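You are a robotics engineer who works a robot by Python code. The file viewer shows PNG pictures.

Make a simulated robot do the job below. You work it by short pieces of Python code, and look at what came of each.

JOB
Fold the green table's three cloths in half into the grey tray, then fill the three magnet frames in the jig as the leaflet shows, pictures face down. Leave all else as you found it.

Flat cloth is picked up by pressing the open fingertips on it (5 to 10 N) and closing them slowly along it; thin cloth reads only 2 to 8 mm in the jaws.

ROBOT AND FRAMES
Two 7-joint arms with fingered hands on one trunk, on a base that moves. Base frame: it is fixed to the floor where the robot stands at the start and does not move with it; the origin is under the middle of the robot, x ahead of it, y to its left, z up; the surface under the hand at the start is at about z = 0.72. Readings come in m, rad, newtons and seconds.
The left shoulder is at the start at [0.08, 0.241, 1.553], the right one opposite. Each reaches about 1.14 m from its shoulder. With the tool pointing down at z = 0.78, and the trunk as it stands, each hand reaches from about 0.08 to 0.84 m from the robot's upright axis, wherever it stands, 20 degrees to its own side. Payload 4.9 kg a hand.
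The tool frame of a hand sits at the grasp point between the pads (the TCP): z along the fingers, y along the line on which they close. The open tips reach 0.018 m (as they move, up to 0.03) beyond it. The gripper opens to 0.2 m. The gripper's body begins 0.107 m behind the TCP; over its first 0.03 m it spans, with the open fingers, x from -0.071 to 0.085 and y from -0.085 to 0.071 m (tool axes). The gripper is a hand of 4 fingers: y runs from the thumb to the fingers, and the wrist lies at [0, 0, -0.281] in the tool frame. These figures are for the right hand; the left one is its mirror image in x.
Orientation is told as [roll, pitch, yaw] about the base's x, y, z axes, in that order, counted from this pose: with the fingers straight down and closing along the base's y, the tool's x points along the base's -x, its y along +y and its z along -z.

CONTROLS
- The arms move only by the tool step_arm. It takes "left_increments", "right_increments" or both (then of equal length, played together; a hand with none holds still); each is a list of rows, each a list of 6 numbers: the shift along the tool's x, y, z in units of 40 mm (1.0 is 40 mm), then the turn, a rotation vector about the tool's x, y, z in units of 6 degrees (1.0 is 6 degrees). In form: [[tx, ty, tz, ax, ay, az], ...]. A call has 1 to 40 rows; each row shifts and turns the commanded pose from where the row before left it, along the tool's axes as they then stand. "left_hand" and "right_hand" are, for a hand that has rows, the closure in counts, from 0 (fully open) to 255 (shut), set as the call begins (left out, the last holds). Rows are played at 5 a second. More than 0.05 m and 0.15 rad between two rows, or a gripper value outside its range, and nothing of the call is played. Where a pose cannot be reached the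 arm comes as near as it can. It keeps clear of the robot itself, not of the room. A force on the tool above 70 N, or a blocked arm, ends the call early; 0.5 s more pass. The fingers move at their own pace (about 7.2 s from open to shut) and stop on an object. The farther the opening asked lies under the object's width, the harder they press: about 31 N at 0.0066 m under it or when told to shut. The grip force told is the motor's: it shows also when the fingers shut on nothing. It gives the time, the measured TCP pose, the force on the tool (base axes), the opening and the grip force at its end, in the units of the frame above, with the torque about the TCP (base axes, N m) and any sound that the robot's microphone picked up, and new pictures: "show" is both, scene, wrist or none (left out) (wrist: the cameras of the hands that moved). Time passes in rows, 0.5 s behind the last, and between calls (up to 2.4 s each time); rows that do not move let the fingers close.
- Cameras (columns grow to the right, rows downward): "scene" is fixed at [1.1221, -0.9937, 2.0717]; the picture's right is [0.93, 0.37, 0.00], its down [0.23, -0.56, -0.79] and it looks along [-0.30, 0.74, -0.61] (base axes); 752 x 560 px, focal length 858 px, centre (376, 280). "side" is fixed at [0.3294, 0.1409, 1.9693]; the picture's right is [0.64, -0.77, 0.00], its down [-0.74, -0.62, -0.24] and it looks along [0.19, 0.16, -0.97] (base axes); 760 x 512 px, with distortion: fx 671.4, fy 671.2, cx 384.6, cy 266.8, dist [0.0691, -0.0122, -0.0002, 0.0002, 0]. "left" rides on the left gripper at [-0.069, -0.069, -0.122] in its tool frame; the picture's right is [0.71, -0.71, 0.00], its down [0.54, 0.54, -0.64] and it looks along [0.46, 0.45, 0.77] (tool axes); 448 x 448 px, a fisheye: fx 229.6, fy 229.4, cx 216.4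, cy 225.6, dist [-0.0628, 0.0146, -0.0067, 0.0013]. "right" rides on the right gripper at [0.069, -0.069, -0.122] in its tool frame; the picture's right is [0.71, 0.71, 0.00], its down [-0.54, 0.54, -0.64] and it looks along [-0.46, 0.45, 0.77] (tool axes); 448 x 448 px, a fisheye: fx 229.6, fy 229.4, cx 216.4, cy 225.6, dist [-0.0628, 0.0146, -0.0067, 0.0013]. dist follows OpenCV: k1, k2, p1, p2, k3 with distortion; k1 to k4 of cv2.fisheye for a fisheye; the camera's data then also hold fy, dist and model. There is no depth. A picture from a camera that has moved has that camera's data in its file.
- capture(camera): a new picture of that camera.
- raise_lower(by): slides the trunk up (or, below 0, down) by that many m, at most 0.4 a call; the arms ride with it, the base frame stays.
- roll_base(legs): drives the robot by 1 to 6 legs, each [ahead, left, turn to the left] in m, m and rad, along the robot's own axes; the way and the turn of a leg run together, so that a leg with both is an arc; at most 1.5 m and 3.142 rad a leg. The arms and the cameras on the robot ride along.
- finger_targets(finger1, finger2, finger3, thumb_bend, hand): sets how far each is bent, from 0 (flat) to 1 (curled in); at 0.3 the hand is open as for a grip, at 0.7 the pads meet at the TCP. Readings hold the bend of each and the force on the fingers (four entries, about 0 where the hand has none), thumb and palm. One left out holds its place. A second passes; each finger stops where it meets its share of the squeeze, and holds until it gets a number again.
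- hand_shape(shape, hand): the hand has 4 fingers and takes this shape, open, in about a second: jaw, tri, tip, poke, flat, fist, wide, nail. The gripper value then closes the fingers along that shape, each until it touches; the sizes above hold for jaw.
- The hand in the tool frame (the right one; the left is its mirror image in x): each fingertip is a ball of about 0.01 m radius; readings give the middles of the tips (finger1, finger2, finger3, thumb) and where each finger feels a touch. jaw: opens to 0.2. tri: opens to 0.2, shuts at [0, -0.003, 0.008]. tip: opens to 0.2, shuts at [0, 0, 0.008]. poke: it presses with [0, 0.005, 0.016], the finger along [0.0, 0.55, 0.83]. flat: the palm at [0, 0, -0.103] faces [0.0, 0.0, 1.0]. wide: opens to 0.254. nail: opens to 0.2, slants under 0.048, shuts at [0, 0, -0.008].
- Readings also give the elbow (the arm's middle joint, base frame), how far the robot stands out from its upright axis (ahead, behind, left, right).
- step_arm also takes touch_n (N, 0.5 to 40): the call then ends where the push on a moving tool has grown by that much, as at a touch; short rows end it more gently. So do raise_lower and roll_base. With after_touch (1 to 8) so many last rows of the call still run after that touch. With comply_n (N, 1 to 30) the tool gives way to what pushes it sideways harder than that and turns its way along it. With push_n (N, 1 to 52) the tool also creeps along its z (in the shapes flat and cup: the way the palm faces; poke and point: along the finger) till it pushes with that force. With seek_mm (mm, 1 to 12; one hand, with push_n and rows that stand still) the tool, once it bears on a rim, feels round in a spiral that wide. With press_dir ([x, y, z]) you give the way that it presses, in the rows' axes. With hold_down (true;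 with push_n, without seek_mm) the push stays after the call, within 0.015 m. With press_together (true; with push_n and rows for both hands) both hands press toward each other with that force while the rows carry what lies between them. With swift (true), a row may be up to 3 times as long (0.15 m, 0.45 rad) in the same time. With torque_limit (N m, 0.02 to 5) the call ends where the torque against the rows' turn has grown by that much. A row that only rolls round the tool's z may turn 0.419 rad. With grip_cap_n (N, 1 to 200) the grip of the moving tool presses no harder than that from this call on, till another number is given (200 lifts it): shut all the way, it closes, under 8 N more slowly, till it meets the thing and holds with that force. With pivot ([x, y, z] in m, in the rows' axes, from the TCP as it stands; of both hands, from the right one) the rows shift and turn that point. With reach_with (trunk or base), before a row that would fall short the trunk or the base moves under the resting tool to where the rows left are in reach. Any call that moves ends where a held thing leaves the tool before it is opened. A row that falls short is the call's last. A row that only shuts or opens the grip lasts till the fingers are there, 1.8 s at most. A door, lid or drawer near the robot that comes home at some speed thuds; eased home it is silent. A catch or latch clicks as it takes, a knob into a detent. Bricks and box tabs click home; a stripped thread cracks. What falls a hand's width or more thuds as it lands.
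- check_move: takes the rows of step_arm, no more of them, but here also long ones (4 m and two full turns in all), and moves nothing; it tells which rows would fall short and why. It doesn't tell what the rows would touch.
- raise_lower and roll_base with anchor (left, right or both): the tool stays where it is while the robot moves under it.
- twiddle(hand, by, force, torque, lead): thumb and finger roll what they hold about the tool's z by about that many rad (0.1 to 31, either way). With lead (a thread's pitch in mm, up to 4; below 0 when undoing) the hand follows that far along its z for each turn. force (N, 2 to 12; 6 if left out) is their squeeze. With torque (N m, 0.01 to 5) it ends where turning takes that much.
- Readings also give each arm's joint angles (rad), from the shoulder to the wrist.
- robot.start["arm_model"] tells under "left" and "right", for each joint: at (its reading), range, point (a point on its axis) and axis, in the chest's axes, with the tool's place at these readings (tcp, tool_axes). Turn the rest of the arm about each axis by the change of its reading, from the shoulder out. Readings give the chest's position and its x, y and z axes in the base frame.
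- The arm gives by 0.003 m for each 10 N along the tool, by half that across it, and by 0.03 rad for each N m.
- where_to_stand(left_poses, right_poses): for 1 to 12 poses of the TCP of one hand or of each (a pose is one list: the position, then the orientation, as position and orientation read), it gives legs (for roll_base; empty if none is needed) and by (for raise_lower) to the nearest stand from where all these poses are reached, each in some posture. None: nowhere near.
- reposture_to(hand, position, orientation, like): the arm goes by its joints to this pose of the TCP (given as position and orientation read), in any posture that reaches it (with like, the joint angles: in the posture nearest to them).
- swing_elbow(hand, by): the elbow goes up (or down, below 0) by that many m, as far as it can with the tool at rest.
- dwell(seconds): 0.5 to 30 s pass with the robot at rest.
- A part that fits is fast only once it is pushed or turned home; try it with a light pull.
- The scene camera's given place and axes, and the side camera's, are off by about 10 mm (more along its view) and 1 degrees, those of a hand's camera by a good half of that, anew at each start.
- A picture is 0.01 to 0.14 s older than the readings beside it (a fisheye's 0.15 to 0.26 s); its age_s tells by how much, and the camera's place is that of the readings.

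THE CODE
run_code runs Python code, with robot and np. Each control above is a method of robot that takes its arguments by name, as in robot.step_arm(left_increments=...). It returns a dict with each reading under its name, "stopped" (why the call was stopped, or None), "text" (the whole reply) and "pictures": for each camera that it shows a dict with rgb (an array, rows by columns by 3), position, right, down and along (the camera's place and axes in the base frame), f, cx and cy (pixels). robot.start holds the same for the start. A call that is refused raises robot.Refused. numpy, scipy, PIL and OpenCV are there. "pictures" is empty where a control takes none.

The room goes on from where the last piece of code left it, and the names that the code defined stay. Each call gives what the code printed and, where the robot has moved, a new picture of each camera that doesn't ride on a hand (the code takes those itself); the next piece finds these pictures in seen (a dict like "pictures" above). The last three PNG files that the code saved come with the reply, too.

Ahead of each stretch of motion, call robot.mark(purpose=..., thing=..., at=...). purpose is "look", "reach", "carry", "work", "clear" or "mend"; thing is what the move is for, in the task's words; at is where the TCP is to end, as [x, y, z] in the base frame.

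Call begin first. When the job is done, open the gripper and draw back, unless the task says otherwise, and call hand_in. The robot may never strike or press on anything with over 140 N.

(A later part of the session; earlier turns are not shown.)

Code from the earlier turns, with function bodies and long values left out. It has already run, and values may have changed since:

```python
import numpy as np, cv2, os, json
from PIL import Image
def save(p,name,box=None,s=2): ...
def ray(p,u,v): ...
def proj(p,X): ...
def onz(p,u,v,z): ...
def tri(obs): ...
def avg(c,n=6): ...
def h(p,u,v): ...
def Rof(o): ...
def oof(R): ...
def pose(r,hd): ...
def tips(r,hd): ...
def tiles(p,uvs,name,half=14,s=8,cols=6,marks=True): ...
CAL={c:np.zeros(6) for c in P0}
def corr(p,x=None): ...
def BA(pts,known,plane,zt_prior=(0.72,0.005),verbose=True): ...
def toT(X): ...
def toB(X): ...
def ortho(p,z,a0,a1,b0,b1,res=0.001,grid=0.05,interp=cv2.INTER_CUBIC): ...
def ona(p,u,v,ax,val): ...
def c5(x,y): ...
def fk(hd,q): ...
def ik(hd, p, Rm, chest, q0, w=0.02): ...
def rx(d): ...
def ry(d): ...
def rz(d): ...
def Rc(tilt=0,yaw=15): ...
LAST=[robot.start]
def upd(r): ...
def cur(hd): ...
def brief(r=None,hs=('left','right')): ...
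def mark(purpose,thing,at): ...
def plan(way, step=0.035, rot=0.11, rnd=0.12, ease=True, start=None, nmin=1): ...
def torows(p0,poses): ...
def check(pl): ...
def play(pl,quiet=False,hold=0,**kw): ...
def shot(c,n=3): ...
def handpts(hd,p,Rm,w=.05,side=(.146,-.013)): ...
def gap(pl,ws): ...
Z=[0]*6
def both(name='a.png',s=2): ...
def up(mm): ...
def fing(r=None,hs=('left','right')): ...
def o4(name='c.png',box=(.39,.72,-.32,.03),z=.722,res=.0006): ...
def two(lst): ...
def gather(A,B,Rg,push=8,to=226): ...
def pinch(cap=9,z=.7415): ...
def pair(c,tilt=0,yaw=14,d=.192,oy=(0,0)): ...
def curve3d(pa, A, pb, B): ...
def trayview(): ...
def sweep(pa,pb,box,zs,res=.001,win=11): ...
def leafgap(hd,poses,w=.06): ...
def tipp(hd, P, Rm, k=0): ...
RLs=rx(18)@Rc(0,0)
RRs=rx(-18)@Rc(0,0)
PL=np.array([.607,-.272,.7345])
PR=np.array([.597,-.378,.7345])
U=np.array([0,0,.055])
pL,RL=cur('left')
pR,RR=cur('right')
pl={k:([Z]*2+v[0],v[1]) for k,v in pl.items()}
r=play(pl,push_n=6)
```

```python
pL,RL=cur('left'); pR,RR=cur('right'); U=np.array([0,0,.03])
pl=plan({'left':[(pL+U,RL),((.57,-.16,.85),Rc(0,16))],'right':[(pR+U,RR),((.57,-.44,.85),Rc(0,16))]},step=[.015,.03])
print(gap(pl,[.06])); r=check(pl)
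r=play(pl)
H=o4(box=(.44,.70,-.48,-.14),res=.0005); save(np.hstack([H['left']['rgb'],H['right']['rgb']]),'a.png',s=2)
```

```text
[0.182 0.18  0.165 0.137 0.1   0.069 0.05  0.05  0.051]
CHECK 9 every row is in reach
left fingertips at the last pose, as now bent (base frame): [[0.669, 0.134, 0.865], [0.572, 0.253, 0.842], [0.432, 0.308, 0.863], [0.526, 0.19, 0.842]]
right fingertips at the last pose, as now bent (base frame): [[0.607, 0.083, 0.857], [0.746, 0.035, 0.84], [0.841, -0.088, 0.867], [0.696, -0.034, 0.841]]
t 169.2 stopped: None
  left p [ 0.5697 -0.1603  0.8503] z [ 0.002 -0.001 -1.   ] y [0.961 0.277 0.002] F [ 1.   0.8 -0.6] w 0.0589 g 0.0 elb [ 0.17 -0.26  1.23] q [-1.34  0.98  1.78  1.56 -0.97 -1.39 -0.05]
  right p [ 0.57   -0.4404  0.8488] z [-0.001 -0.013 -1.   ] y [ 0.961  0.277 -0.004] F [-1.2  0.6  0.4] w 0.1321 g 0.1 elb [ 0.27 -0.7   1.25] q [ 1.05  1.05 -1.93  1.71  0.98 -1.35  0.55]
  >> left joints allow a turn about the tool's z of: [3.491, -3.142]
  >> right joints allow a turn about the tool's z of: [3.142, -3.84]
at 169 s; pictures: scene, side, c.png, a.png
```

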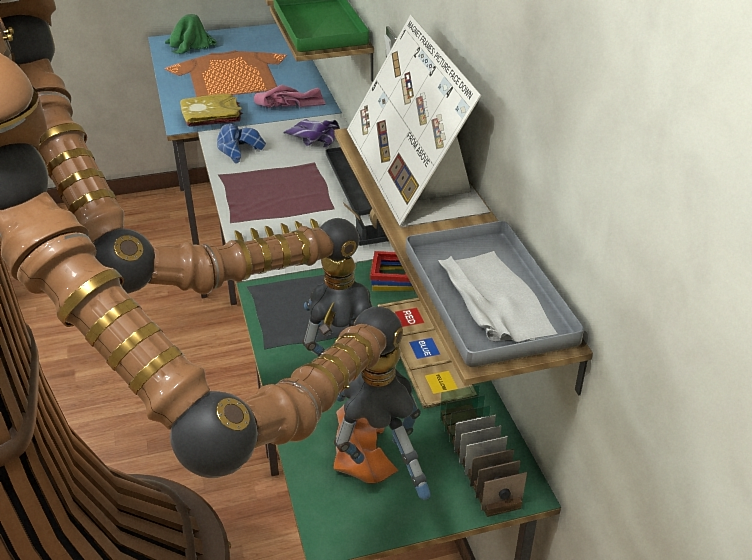

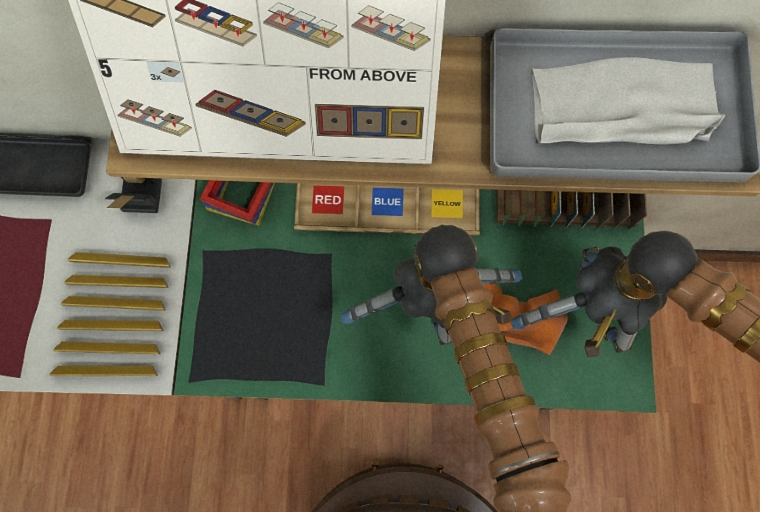

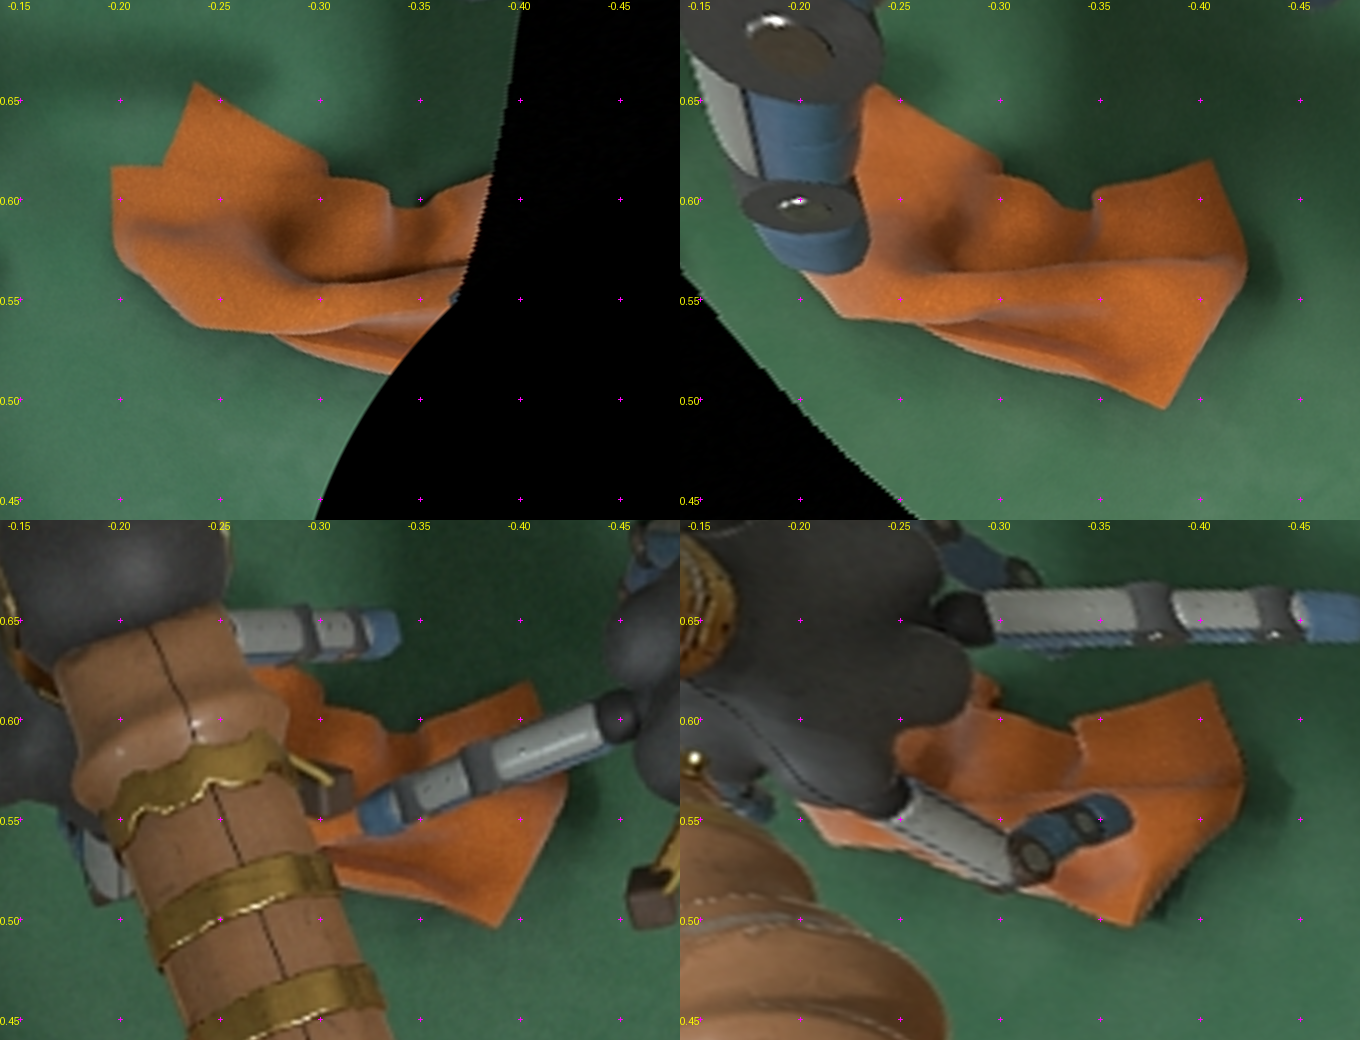

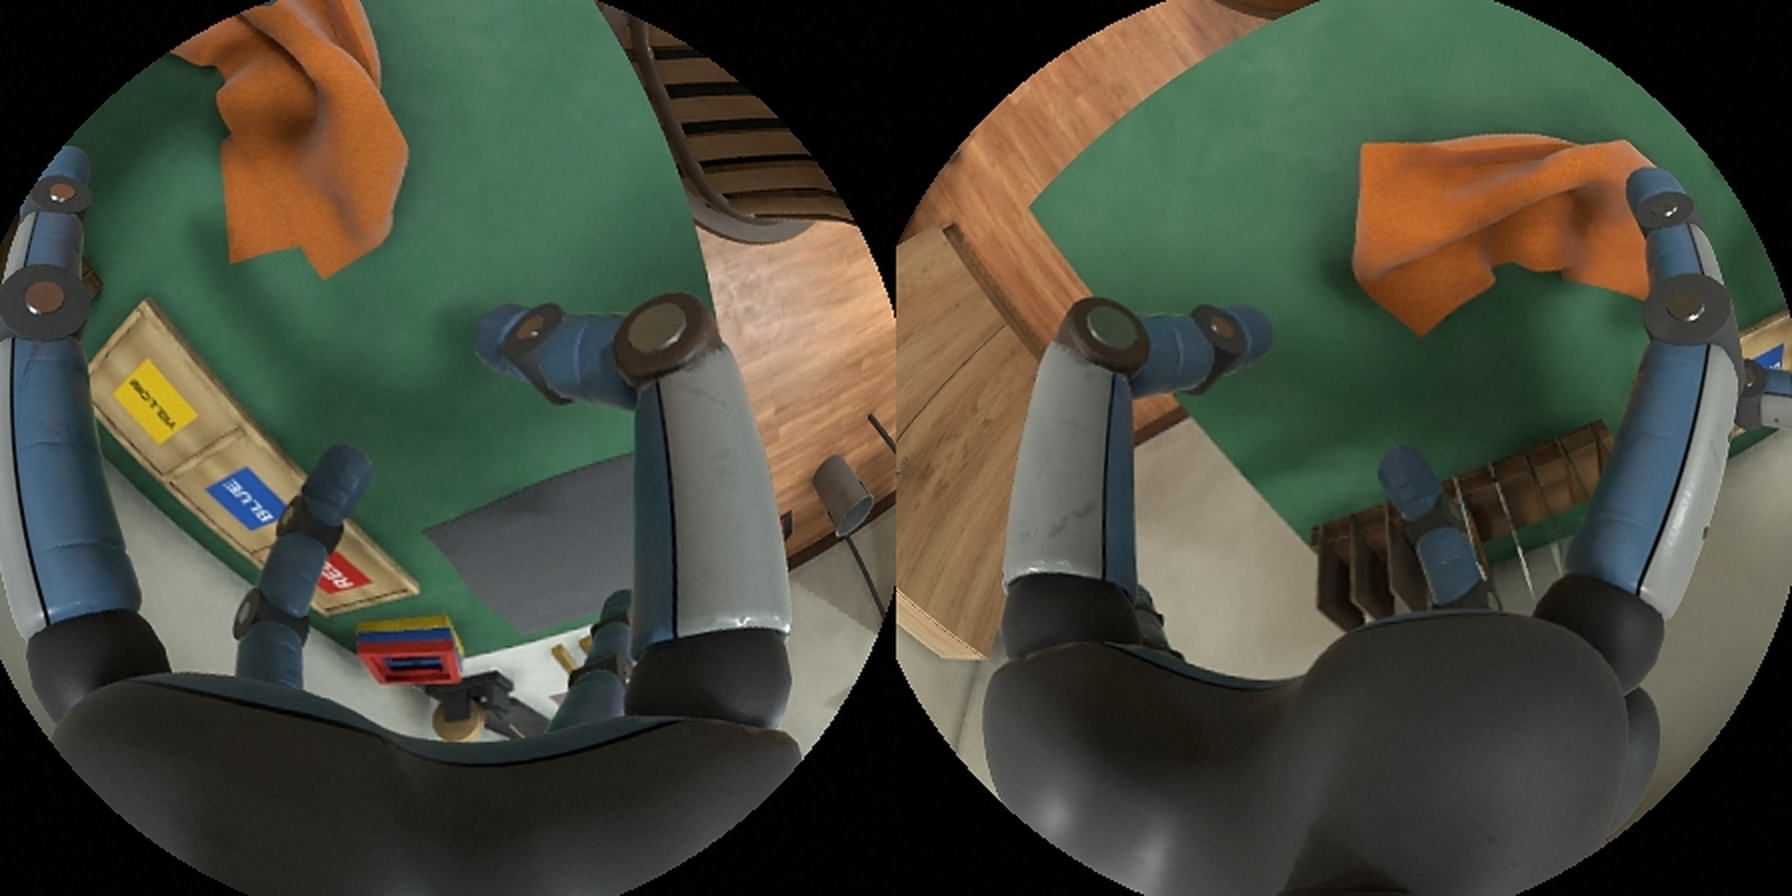

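```python
H=o4('c.png',box=(.39,.72,-.50,-.12),z=.724,res=.0006)
save(np.hstack([H['left']['rgb'],H['right']['rgb']]),'a.png',s=2)
save(H['scene'],'b.png',s=2)
```

```text
at 169 s; pictures: c.png, a.png, b.png
```

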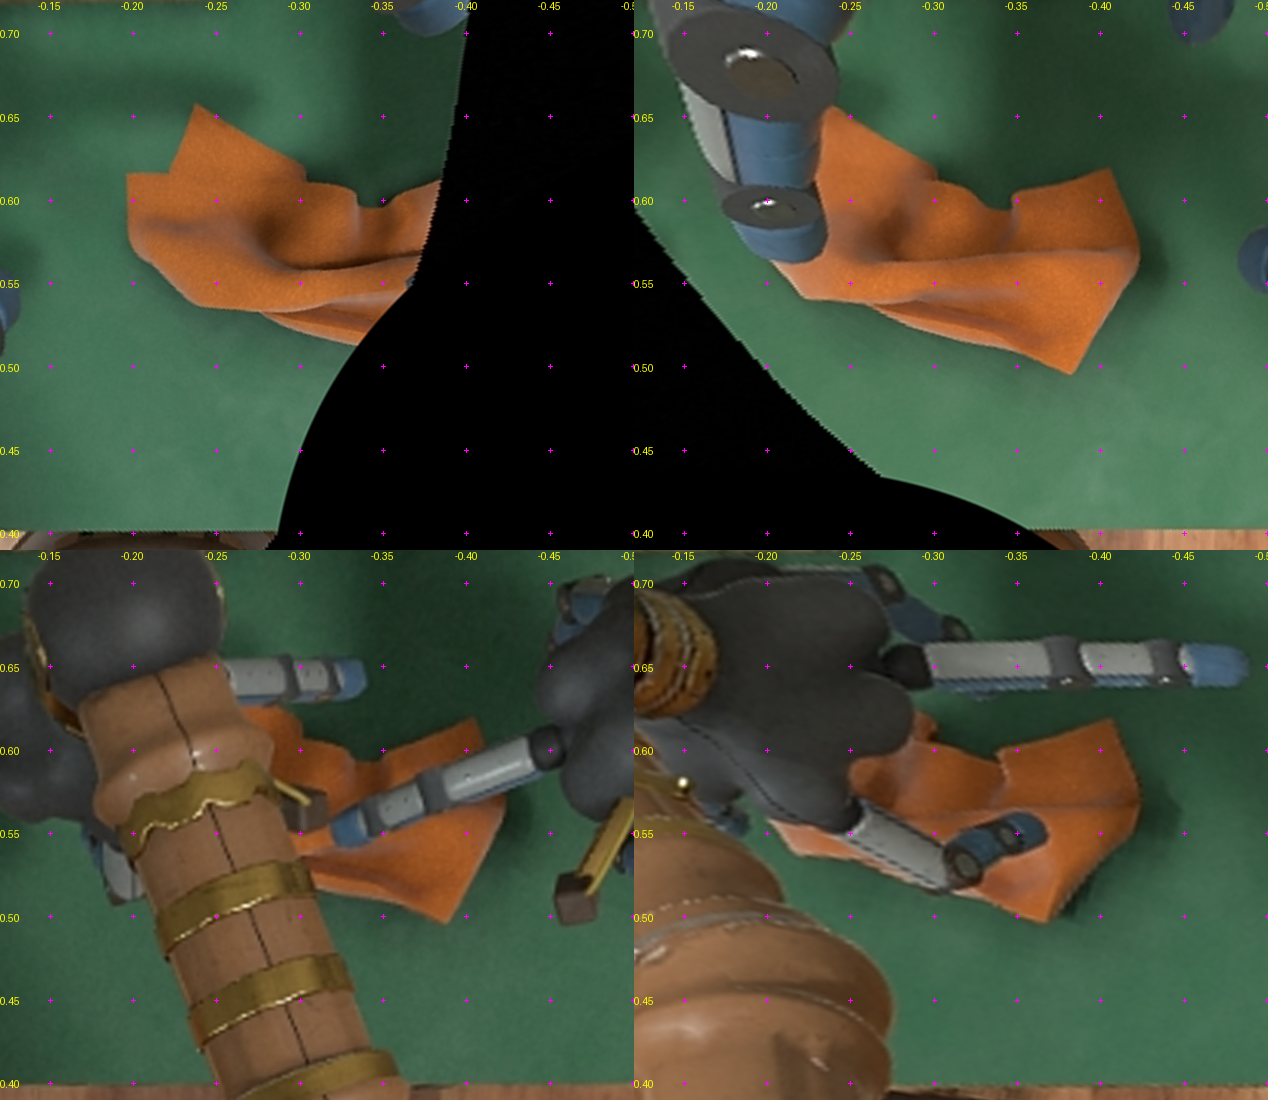

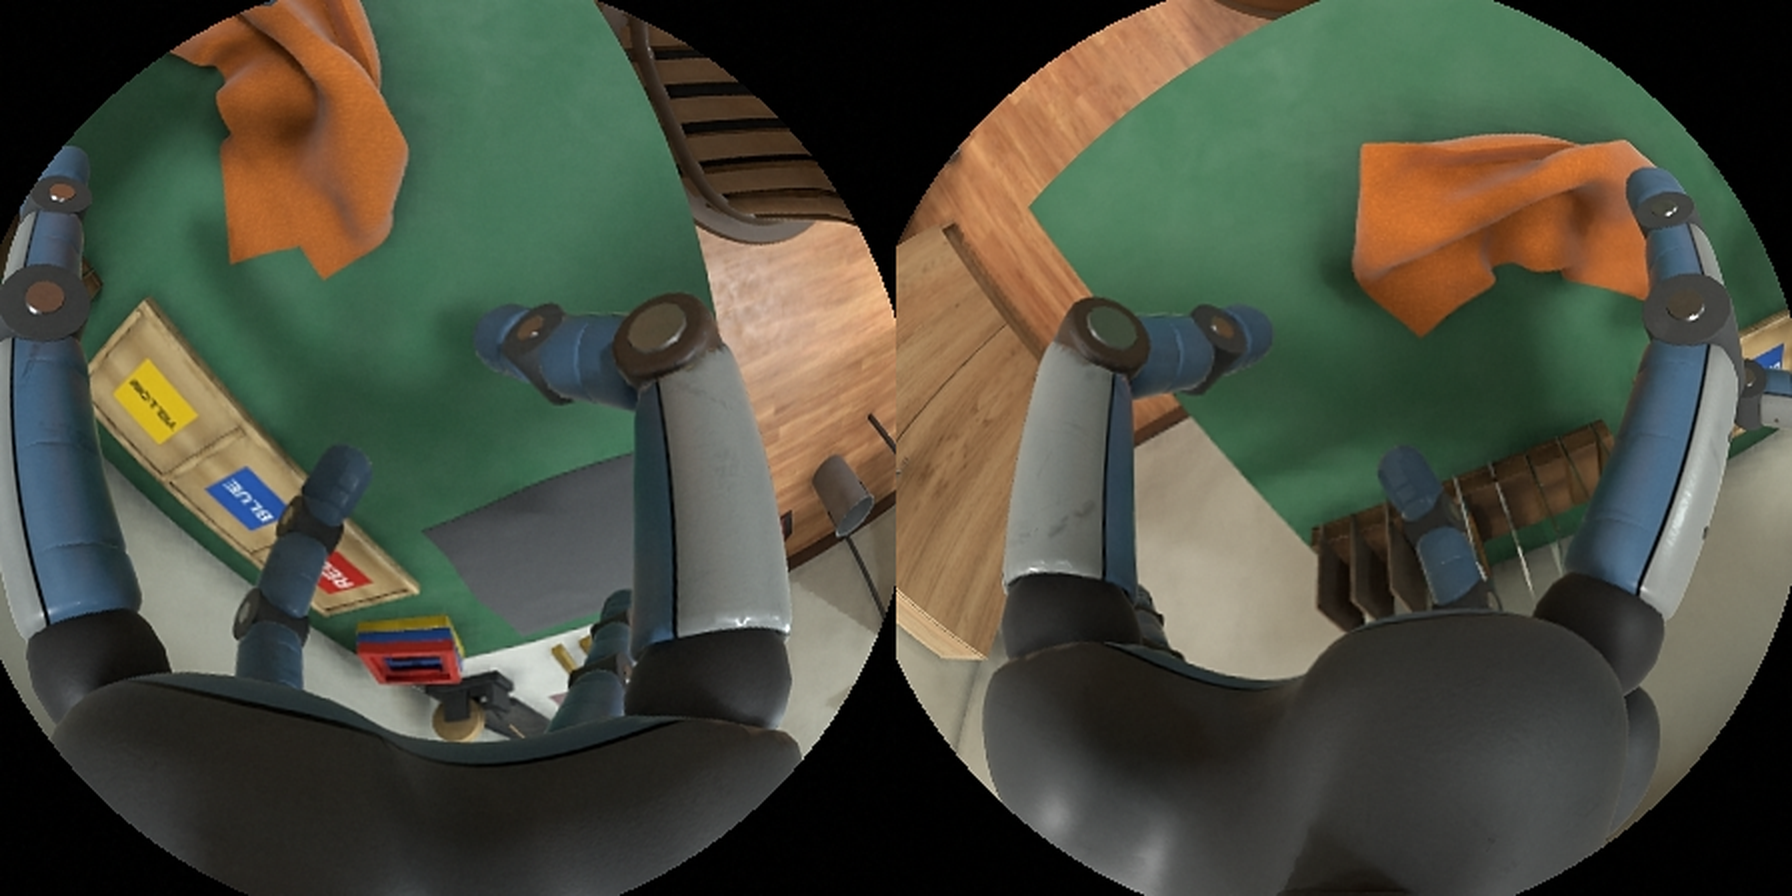

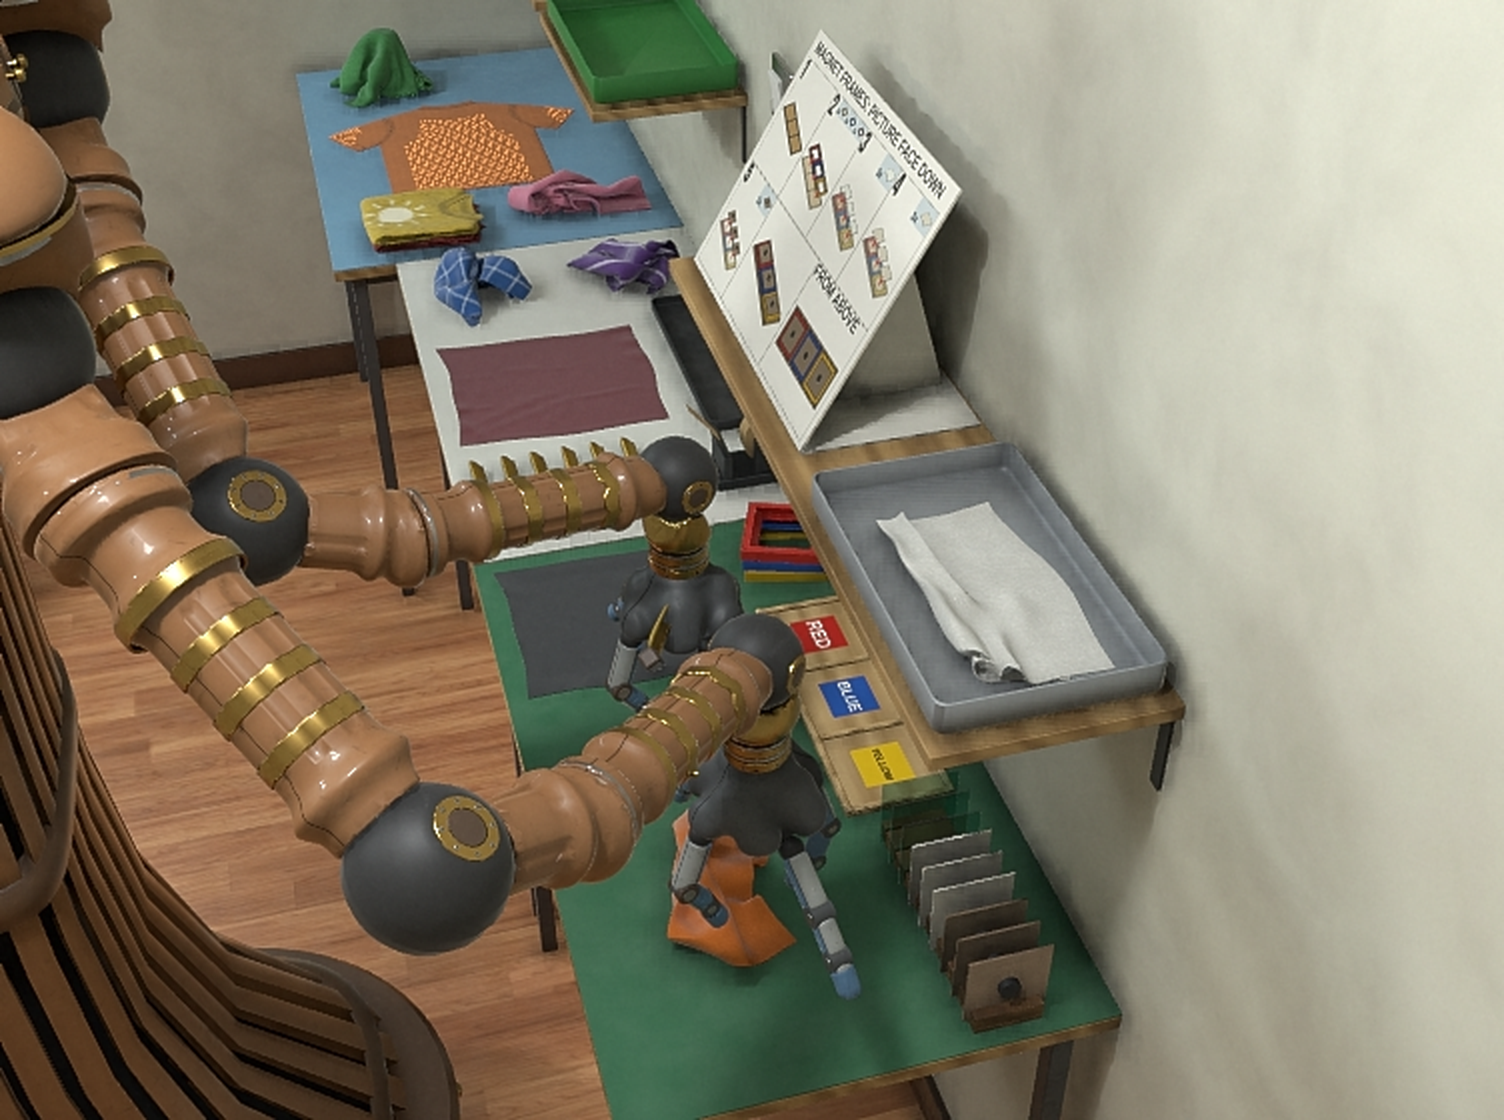

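```python
H={c:shot(c,10) for c in CAL}
for c in H: print(c,toT(corr(H[c])['position']).round(3))
box=(.47,.68,-.45,-.17)
zs=np.arange(.718,.78,.002)
zz,sc=sweep(H['left'],H['right'],box,zs,res=.001,win=9)
import matplotlib
matplotlib.use('Agg')
import matplotlib.pyplot as plt
fig,ax=plt.subplots(1,2,figsize=(16,6))
ext=(box[3],box[2],box[0],box[1])
m=ax[0].imshow(np.where(sc>.3,zz-.721,np.nan),extent=ext,cmap='jet'); plt.colorbar(m)
ax[1].imshow(ortho(H['right'],.74,*box,.0005,grid=0),extent=ext)
plt.tight_layout(); plt.savefig('c.png')
save(H['right'],'a.png',(210,50,400,190),7)
save(H['scene'],'b.png',(320,390,420,500),8)
```

```text
scene [ 0.277 -1.477  2.07 ]
side [ 0.347 -0.093  1.972]
left [ 0.522 -0.236  0.97 ]
right [ 0.484 -0.394  0.979]
Traceback (most recent call last):
  File "code60", line 6, in <module>
    import matplotlib
ModuleNotFoundError: No module named 'matplotlib'
at 169 s; pictures: none, as the robot has not moved
```

```python
def hmap(pa,pb,box,zs,z0=.721,hmax=.05,win=9,name='c.png',zo=.74):
    zz,sc=sweep(pa,pb,box,zs,res=.001,win=win)
    g=np.clip((zz-z0)/hmax,0,1)*255
    col=cv2.applyColorMap(g.astype(np.uint8),cv2.COLORMAP_JET)[...,::-1].copy(); col[sc<.35]=0
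    col=cv2.resize(col,None,fx=2.5,fy=2.5,interpolation=cv2.INTER_NEAREST)
    o=ortho(pb,zo,*box,.0004); o=cv2.resize(o,(col.shape[1],col.shape[0]))
    Image.fromarray(np.hstack([col,o])).save(name); return zz,sc
zz,sc=hmap(H['left'],H['right'],box,zs)
save(H['right'],'a.png',(210,50,400,190),7)
save(H['scene'],'b.png',(320,390,420,500),8)
```

```text
at 169 s; pictures: c.png, a.png, b.png
```

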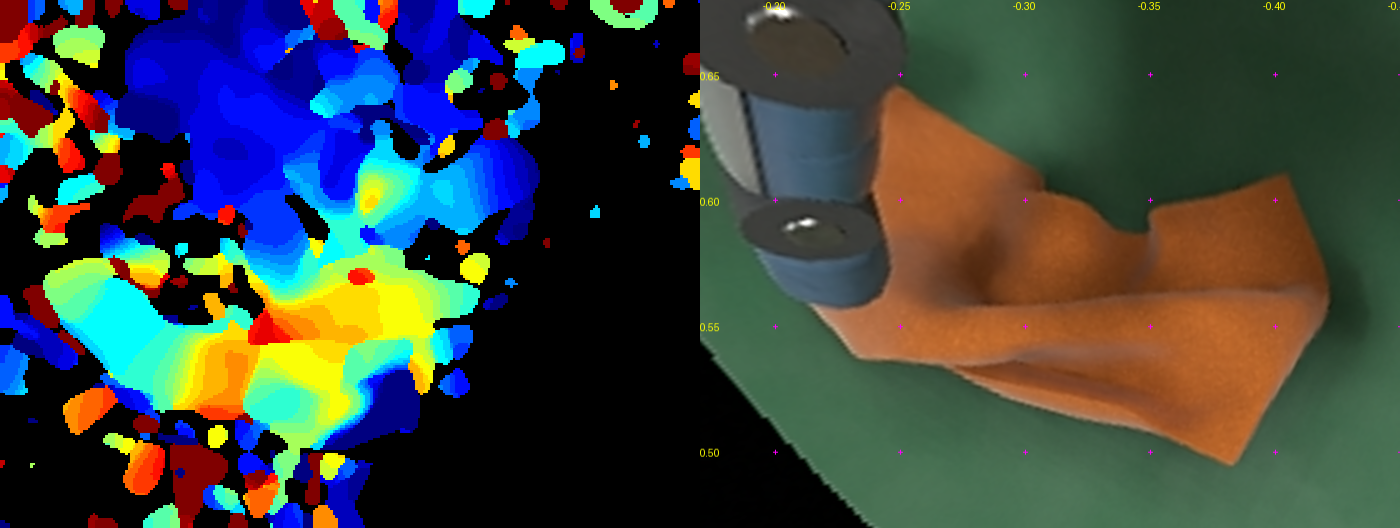

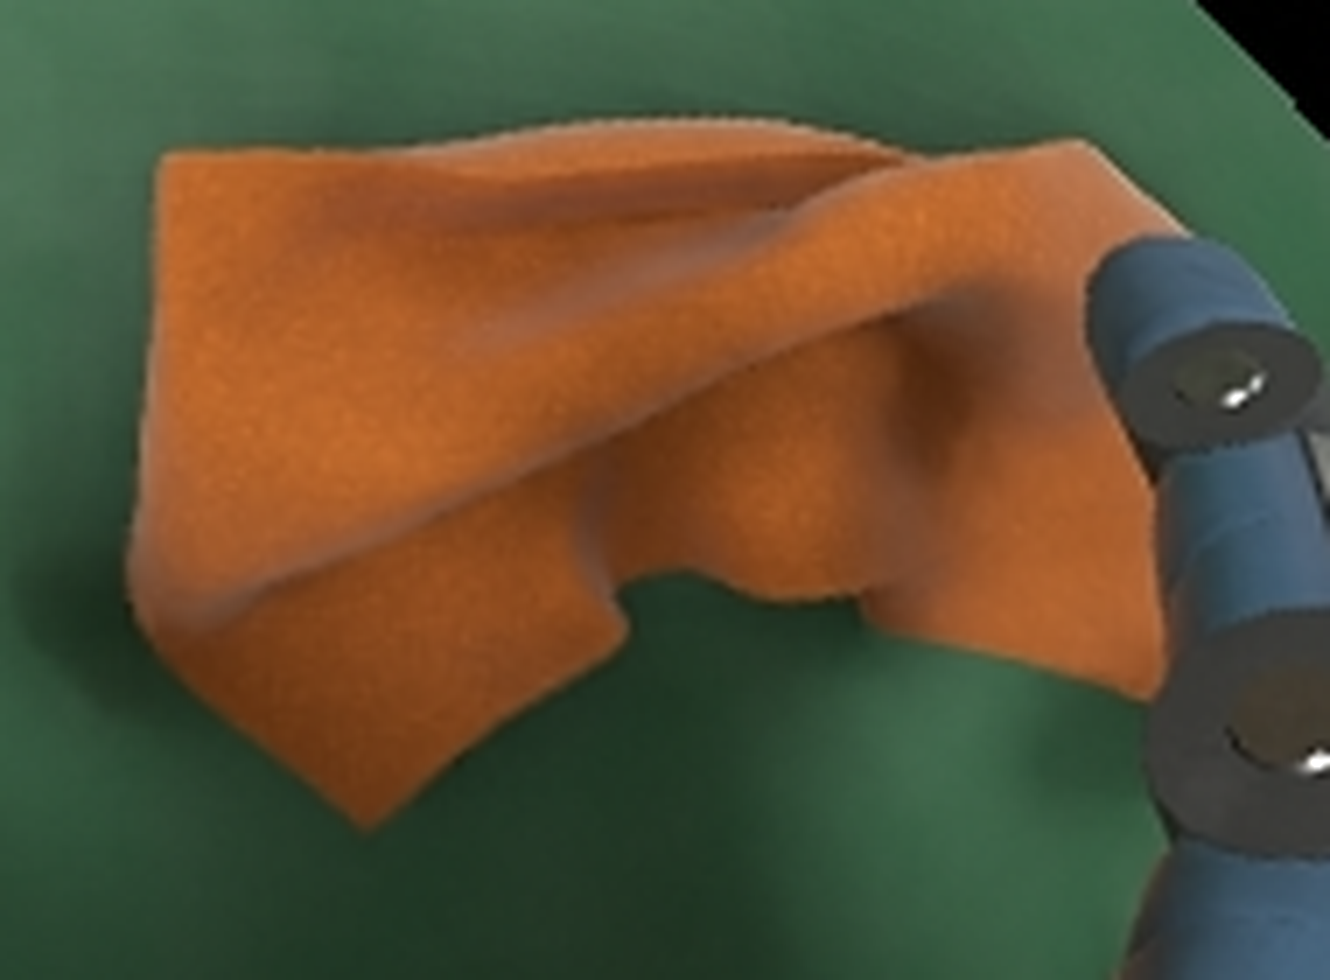

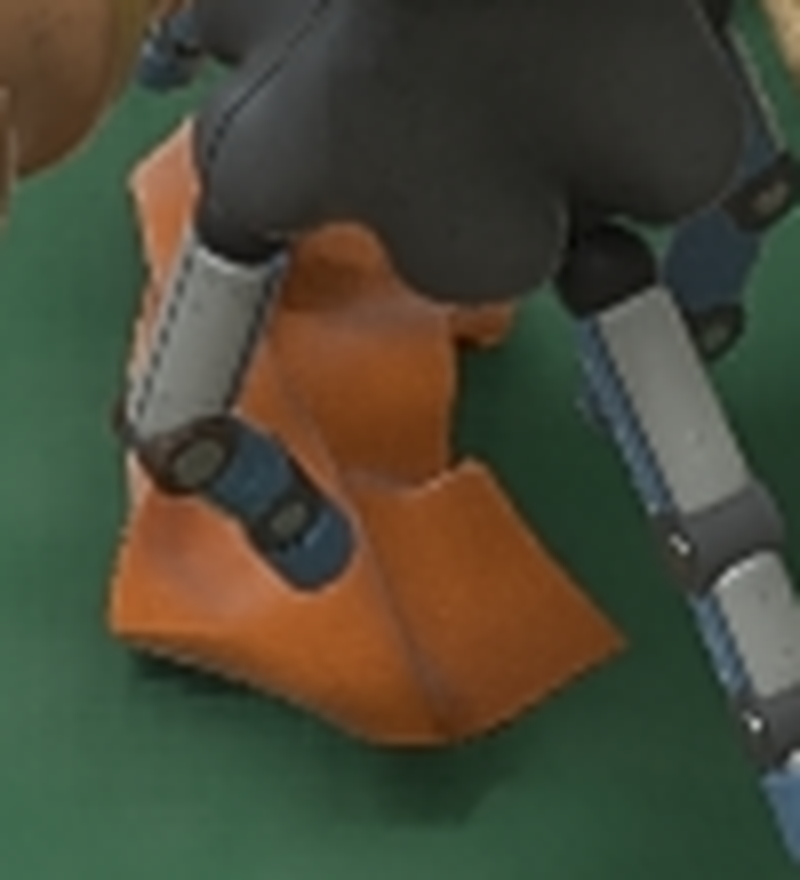

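```python
i1=ortho(H['left'],.738,.50,.67,-.30,-.17,.0002,grid=.02)
i2=ortho(H['right'],.738,.48,.65,-.45,-.32,.0002,grid=.02)
Image.fromarray(np.hstack([i1,i2])).save('c.png')
brief(); fing()
```

```text
t 169.2 stopped: None
  left p [ 0.5697 -0.1603  0.8503] z [ 0.002 -0.001 -1.   ] y [0.961 0.277 0.002] F [ 1.   0.8 -0.6] w 0.0589 g 0.0 elb [ 0.17 -0.26  1.23] q [-1.34  0.98  1.78  1.56 -0.97 -1.39 -0.05]
  right p [ 0.57   -0.4404  0.8488] z [-0.001 -0.013 -1.   ] y [ 0.961  0.277 -0.004] F [-1.2  0.6  0.4] w 0.1321 g 0.1 elb [ 0.27 -0.7   1.25] q [ 1.05  1.05 -1.93  1.71  0.98 -1.35  0.55]
  >> left joints allow a turn about the tool's z of: [3.491, -3.142]
  >> right joints allow a turn about the tool's z of: [3.142, -3.84]
   left ff [0.1, 0.1, 0.0, 0.1, 0.0, 0.0] tips [[-0.146, -0.0008, -0.0132], [-0.0005, 0.0385, 0.0085], [0.1461, 0.0004, -0.0132], [0.0005, -0.0389, 0.0069]]
   right ff [0.0, 0.1, 0.1, 0.0, 0.0, 0.0] tips [[0.1392, 0.0003, -0.0101], [-0.0001, 0.0433, 0.0079], [-0.1507, 0.0002, -0.0165], [0.0, -0.042, 0.0079]]
at 169 s; pictures: c.png
```

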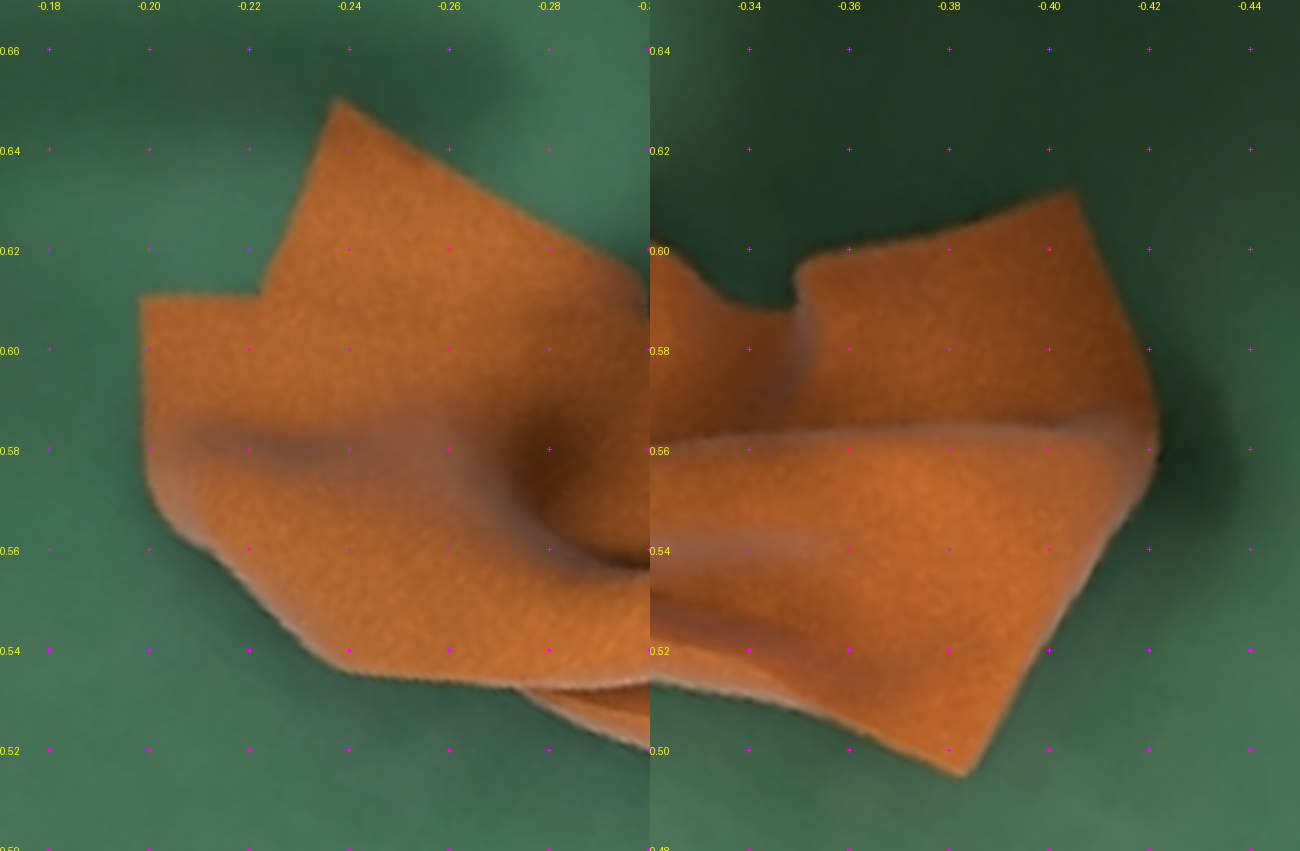

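```python
A=(.574,-.2095); B=(.566,-.395); RgL=Rc(0,12); RgR=Rc(0,7)
pl=plan({'left':[((A[0],A[1],.79),RgL)],'right':[((B[0],B[1],.79),RgR)]},step=.018)
print(gap(pl,[.06]))
print(gap(plan({'left':[((A[0],A[1],.74),RgL)],'right':[((B[0],B[1],.74),RgR)]},step=.05),[.0]))
mark('mend','orange cloth',(.57,-.30,.74))
r=play(pl,left_hand=191,right_hand=191); fing()
H=o4('c.png',box=(.47,.68,-.45,-.17),z=.735,res=.0005)
save(np.hstack([H['left']['rgb'],H['right']['rgb']]),'a.png',s=2)
```

```text
[0.047 0.038 0.029 0.021 0.016 0.013]
[0.044 0.029 0.018 0.012]
t 170.9 stopped: None
  left p [ 0.5744 -0.2091  0.7893] z [-0.006  0.006 -1.   ] y [ 0.979  0.206 -0.005] F [ 1.2 -0.7  1.7] w 0.0508 g 0.1 elb [ 0.18 -0.24  1.21] q [-1.3   0.94  1.76  1.33 -0.98 -1.28  0.03]
  right p [ 0.5657 -0.3947  0.7895] z [-0.005  0.004 -1.   ] y [ 0.992  0.123 -0.004] F [ 0.1 -0.5  1.9] w 0.05 g 0.1 elb [ 0.27 -0.66  1.21] q [ 0.98  0.94 -1.93  1.61  0.9  -1.3   0.71]
  >> left joints allow a turn about the tool's z of: [3.491, -3.142]
  >> right joints allow a turn about the tool's z of: [2.967, -4.014]
   left ff [0.0, 0.0, 0.0, 0.1, 0.1, 0.1] tips [[-0.146, -0.0008, -0.0132], [-0.0002, 0.035, 0.0078], [0.1461, 0.0004, -0.0132], [-0.0004, -0.0343, 0.007]]
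   right ff [0.0, 0.0, 0.0, 0.0, 0.1, 0.0] tips [[0.1429, 0.0, -0.0098], [-0.0004, 0.0337, 0.0077], [-0.1465, 0.0003, -0.0135], [-0.0005, -0.0351, 0.0078]]
at 171 s; pictures: scene, side, c.png, a.png
```

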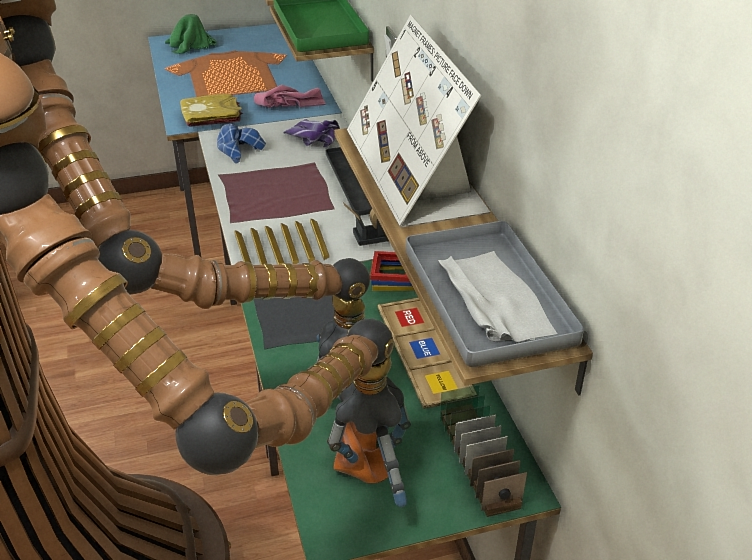

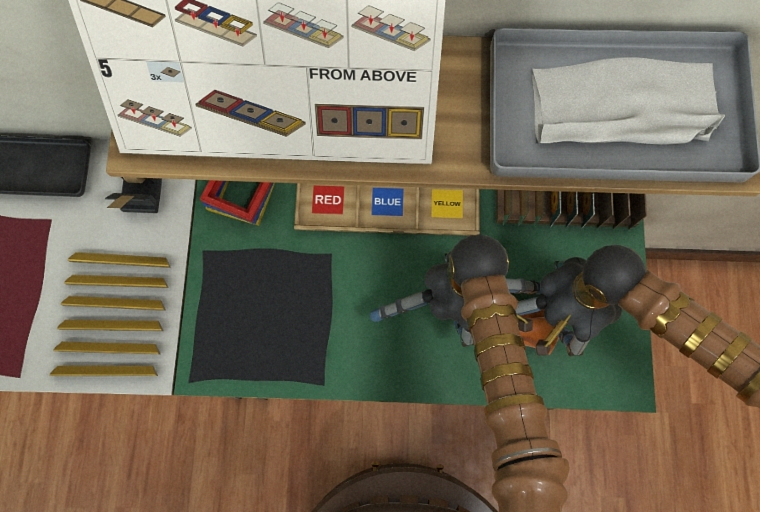

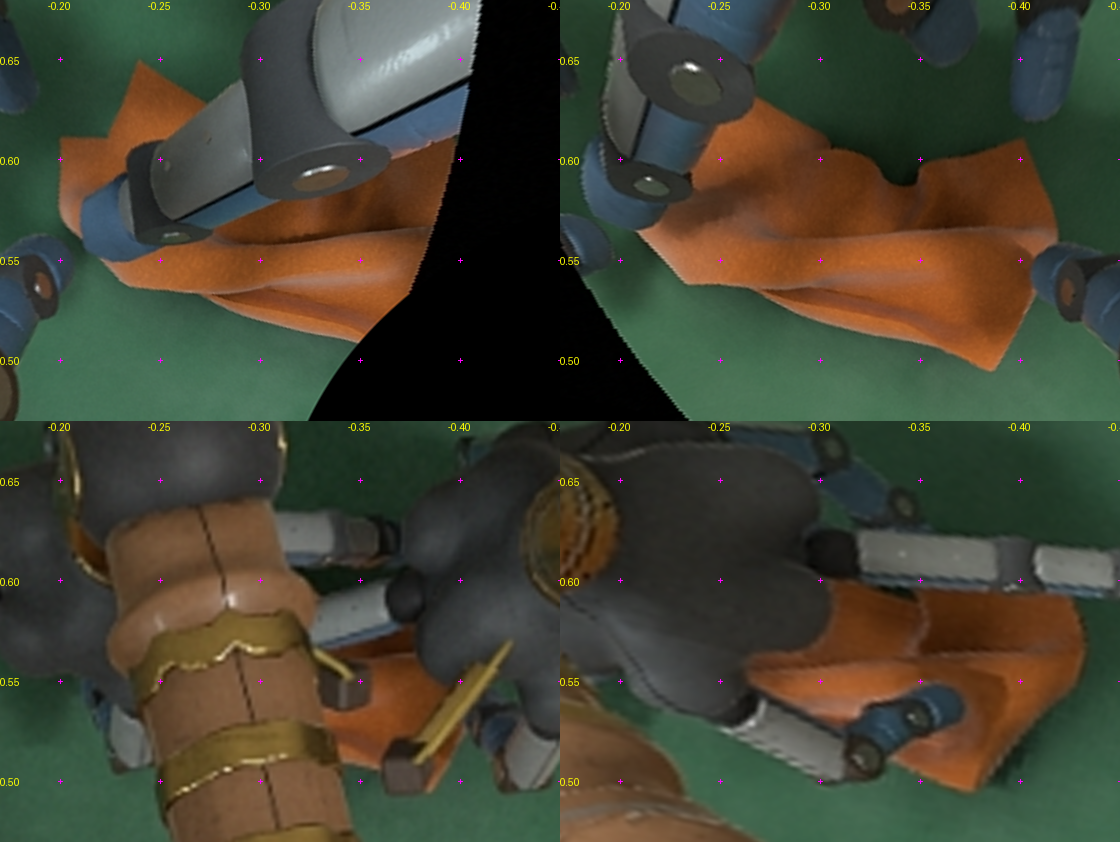

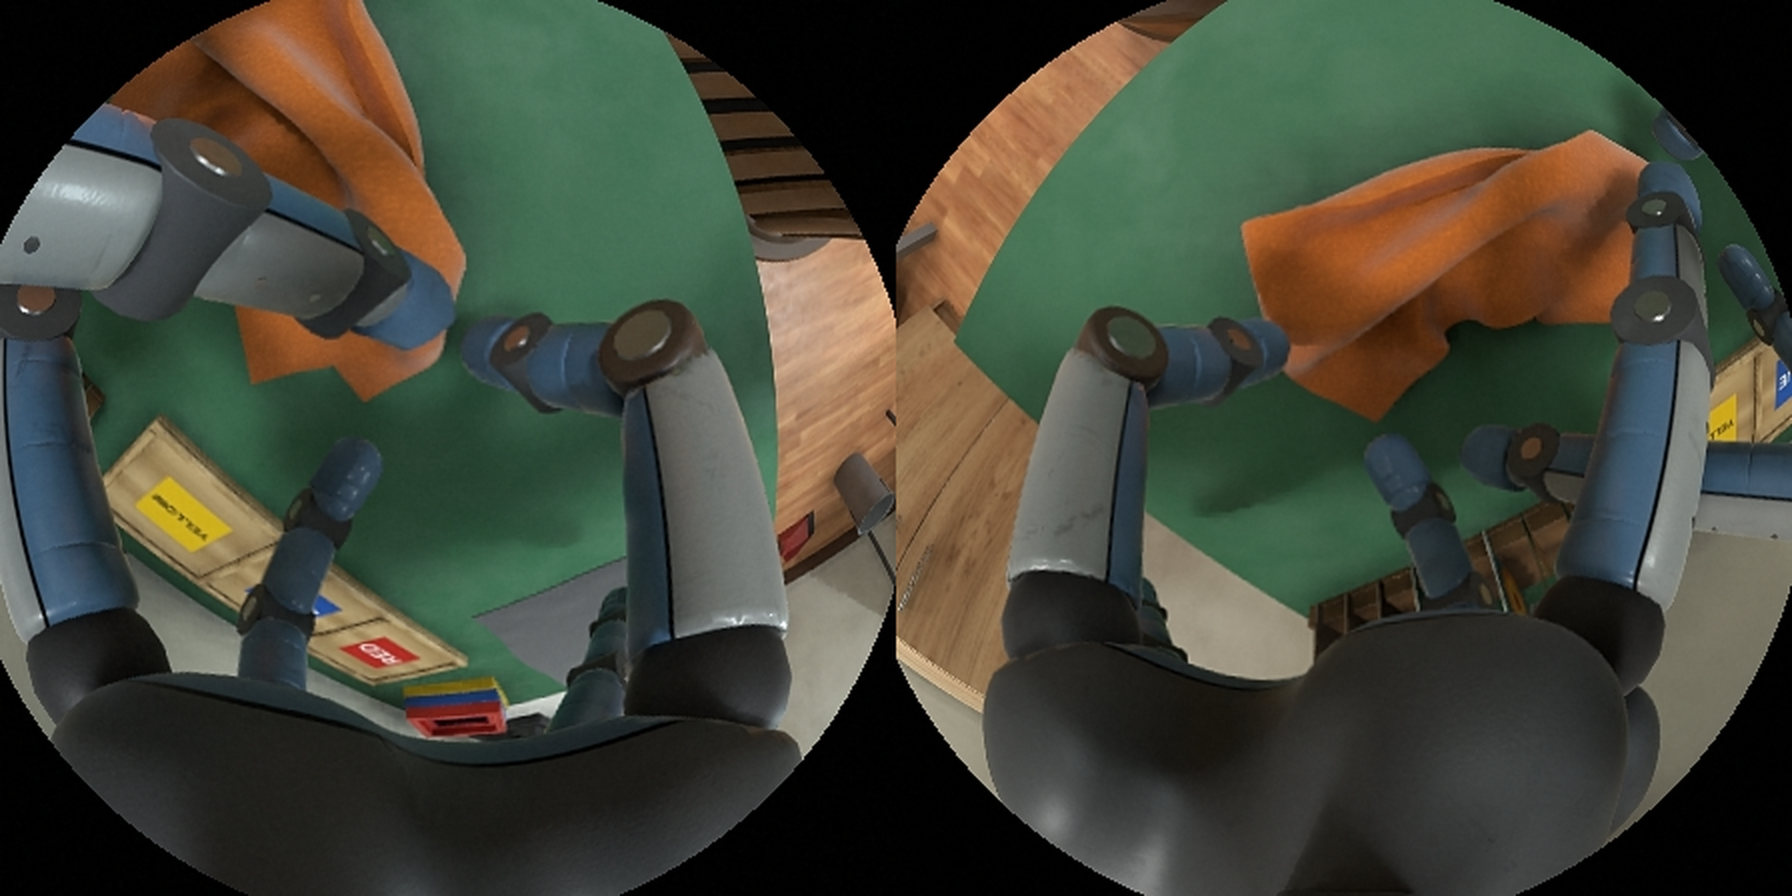

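```python
play(plan({'left':[((A[0],A[1],.7415),RgL)],'right':[((B[0],B[1],.7415),RgR)]},step=.012),quiet=True)
r=upd(robot.step_arm(left_increments=[Z]*4,right_increments=[Z]*4,push_n=6)); brief()
r=upd(robot.step_arm(left_increments=[Z]*5,right_increments=[Z]*5,push_n=6,left_hand=228,right_hand=228,grip_cap_n=6)); brief(); fing()
H=both()
save(np.hstack([H['left']['rgb'][90:310,100:320],H['right']['rgb'][90:310,110:330]]),'c.png',s=4)
```

```text
t 173.7 stopped: None
  left p [ 0.5742 -0.2097  0.7398] z [ 0.005 -0.004 -1.   ] y [0.979 0.206 0.004] F [ 1.2 -0.8  3.1] w 0.0509 g 0.0 elb [ 0.19 -0.22  1.2 ] q [-1.26  0.89  1.76  1.21 -0.95 -1.19  0.08]
  right p [ 0.5662 -0.3951  0.7411] z [ 0.001  0.004 -1.   ] y [0.992 0.123 0.002] F [-1.1  2.   6.5] w 0.05 g 0.1 elb [ 0.27 -0.64  1.19] q [ 0.95  0.89 -1.95  1.49  0.87 -1.22  0.67]
  >> left joints allow a turn about the tool's z of: [3.491, -2.967]
  >> right joints allow a turn about the tool's z of: [2.967, -4.014]
t 175.6 stopped: None
  left p [ 0.5734 -0.2098  0.737 ] z [ 0.001 -0.005 -1.   ] y [0.978 0.208 0.   ] F [-1.5 -0.9  5.9] w 0.0238 g 6.2 elb [ 0.19 -0.22  1.19] q [-1.25  0.88  1.76  1.2  -0.95 -1.19  0.08]
  right p [ 0.5663 -0.3951  0.7389] z [ 0.001  0.004 -1.   ] y [0.992 0.123 0.002] F [-0.9 -1.   5.2] w 0.0209 g 2.7 elb [ 0.28 -0.64  1.19] q [ 0.95  0.88 -1.95  1.48  0.87 -1.22  0.67]
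  >> left joints allow a turn about the tool's z of: [3.491, -2.967]
  >> right joints allow a turn about the tool's z of: [2.967, -4.014]
   left ff [0.0, 0.0, 0.0, 0.0, 4.8, 0.0] tips [[-0.1201, -0.0003, 0.005], [-0.0003, 0.0141, 0.0046], [0.1169, 0.0004, 0.0058], [0.0004, -0.0156, 0.0057]]
   right ff [0.0, 0.0, 0.0, 0.0, 0.1, 0.0] tips [[0.1259, 0.0006, 0.0017], [-0.0003, 0.0138, 0.005], [-0.1203, -0.0004, 0.0056], [-0.0001, -0.0157, 0.006]]
at 176 s; pictures: scene, side, a.png, c.png
```

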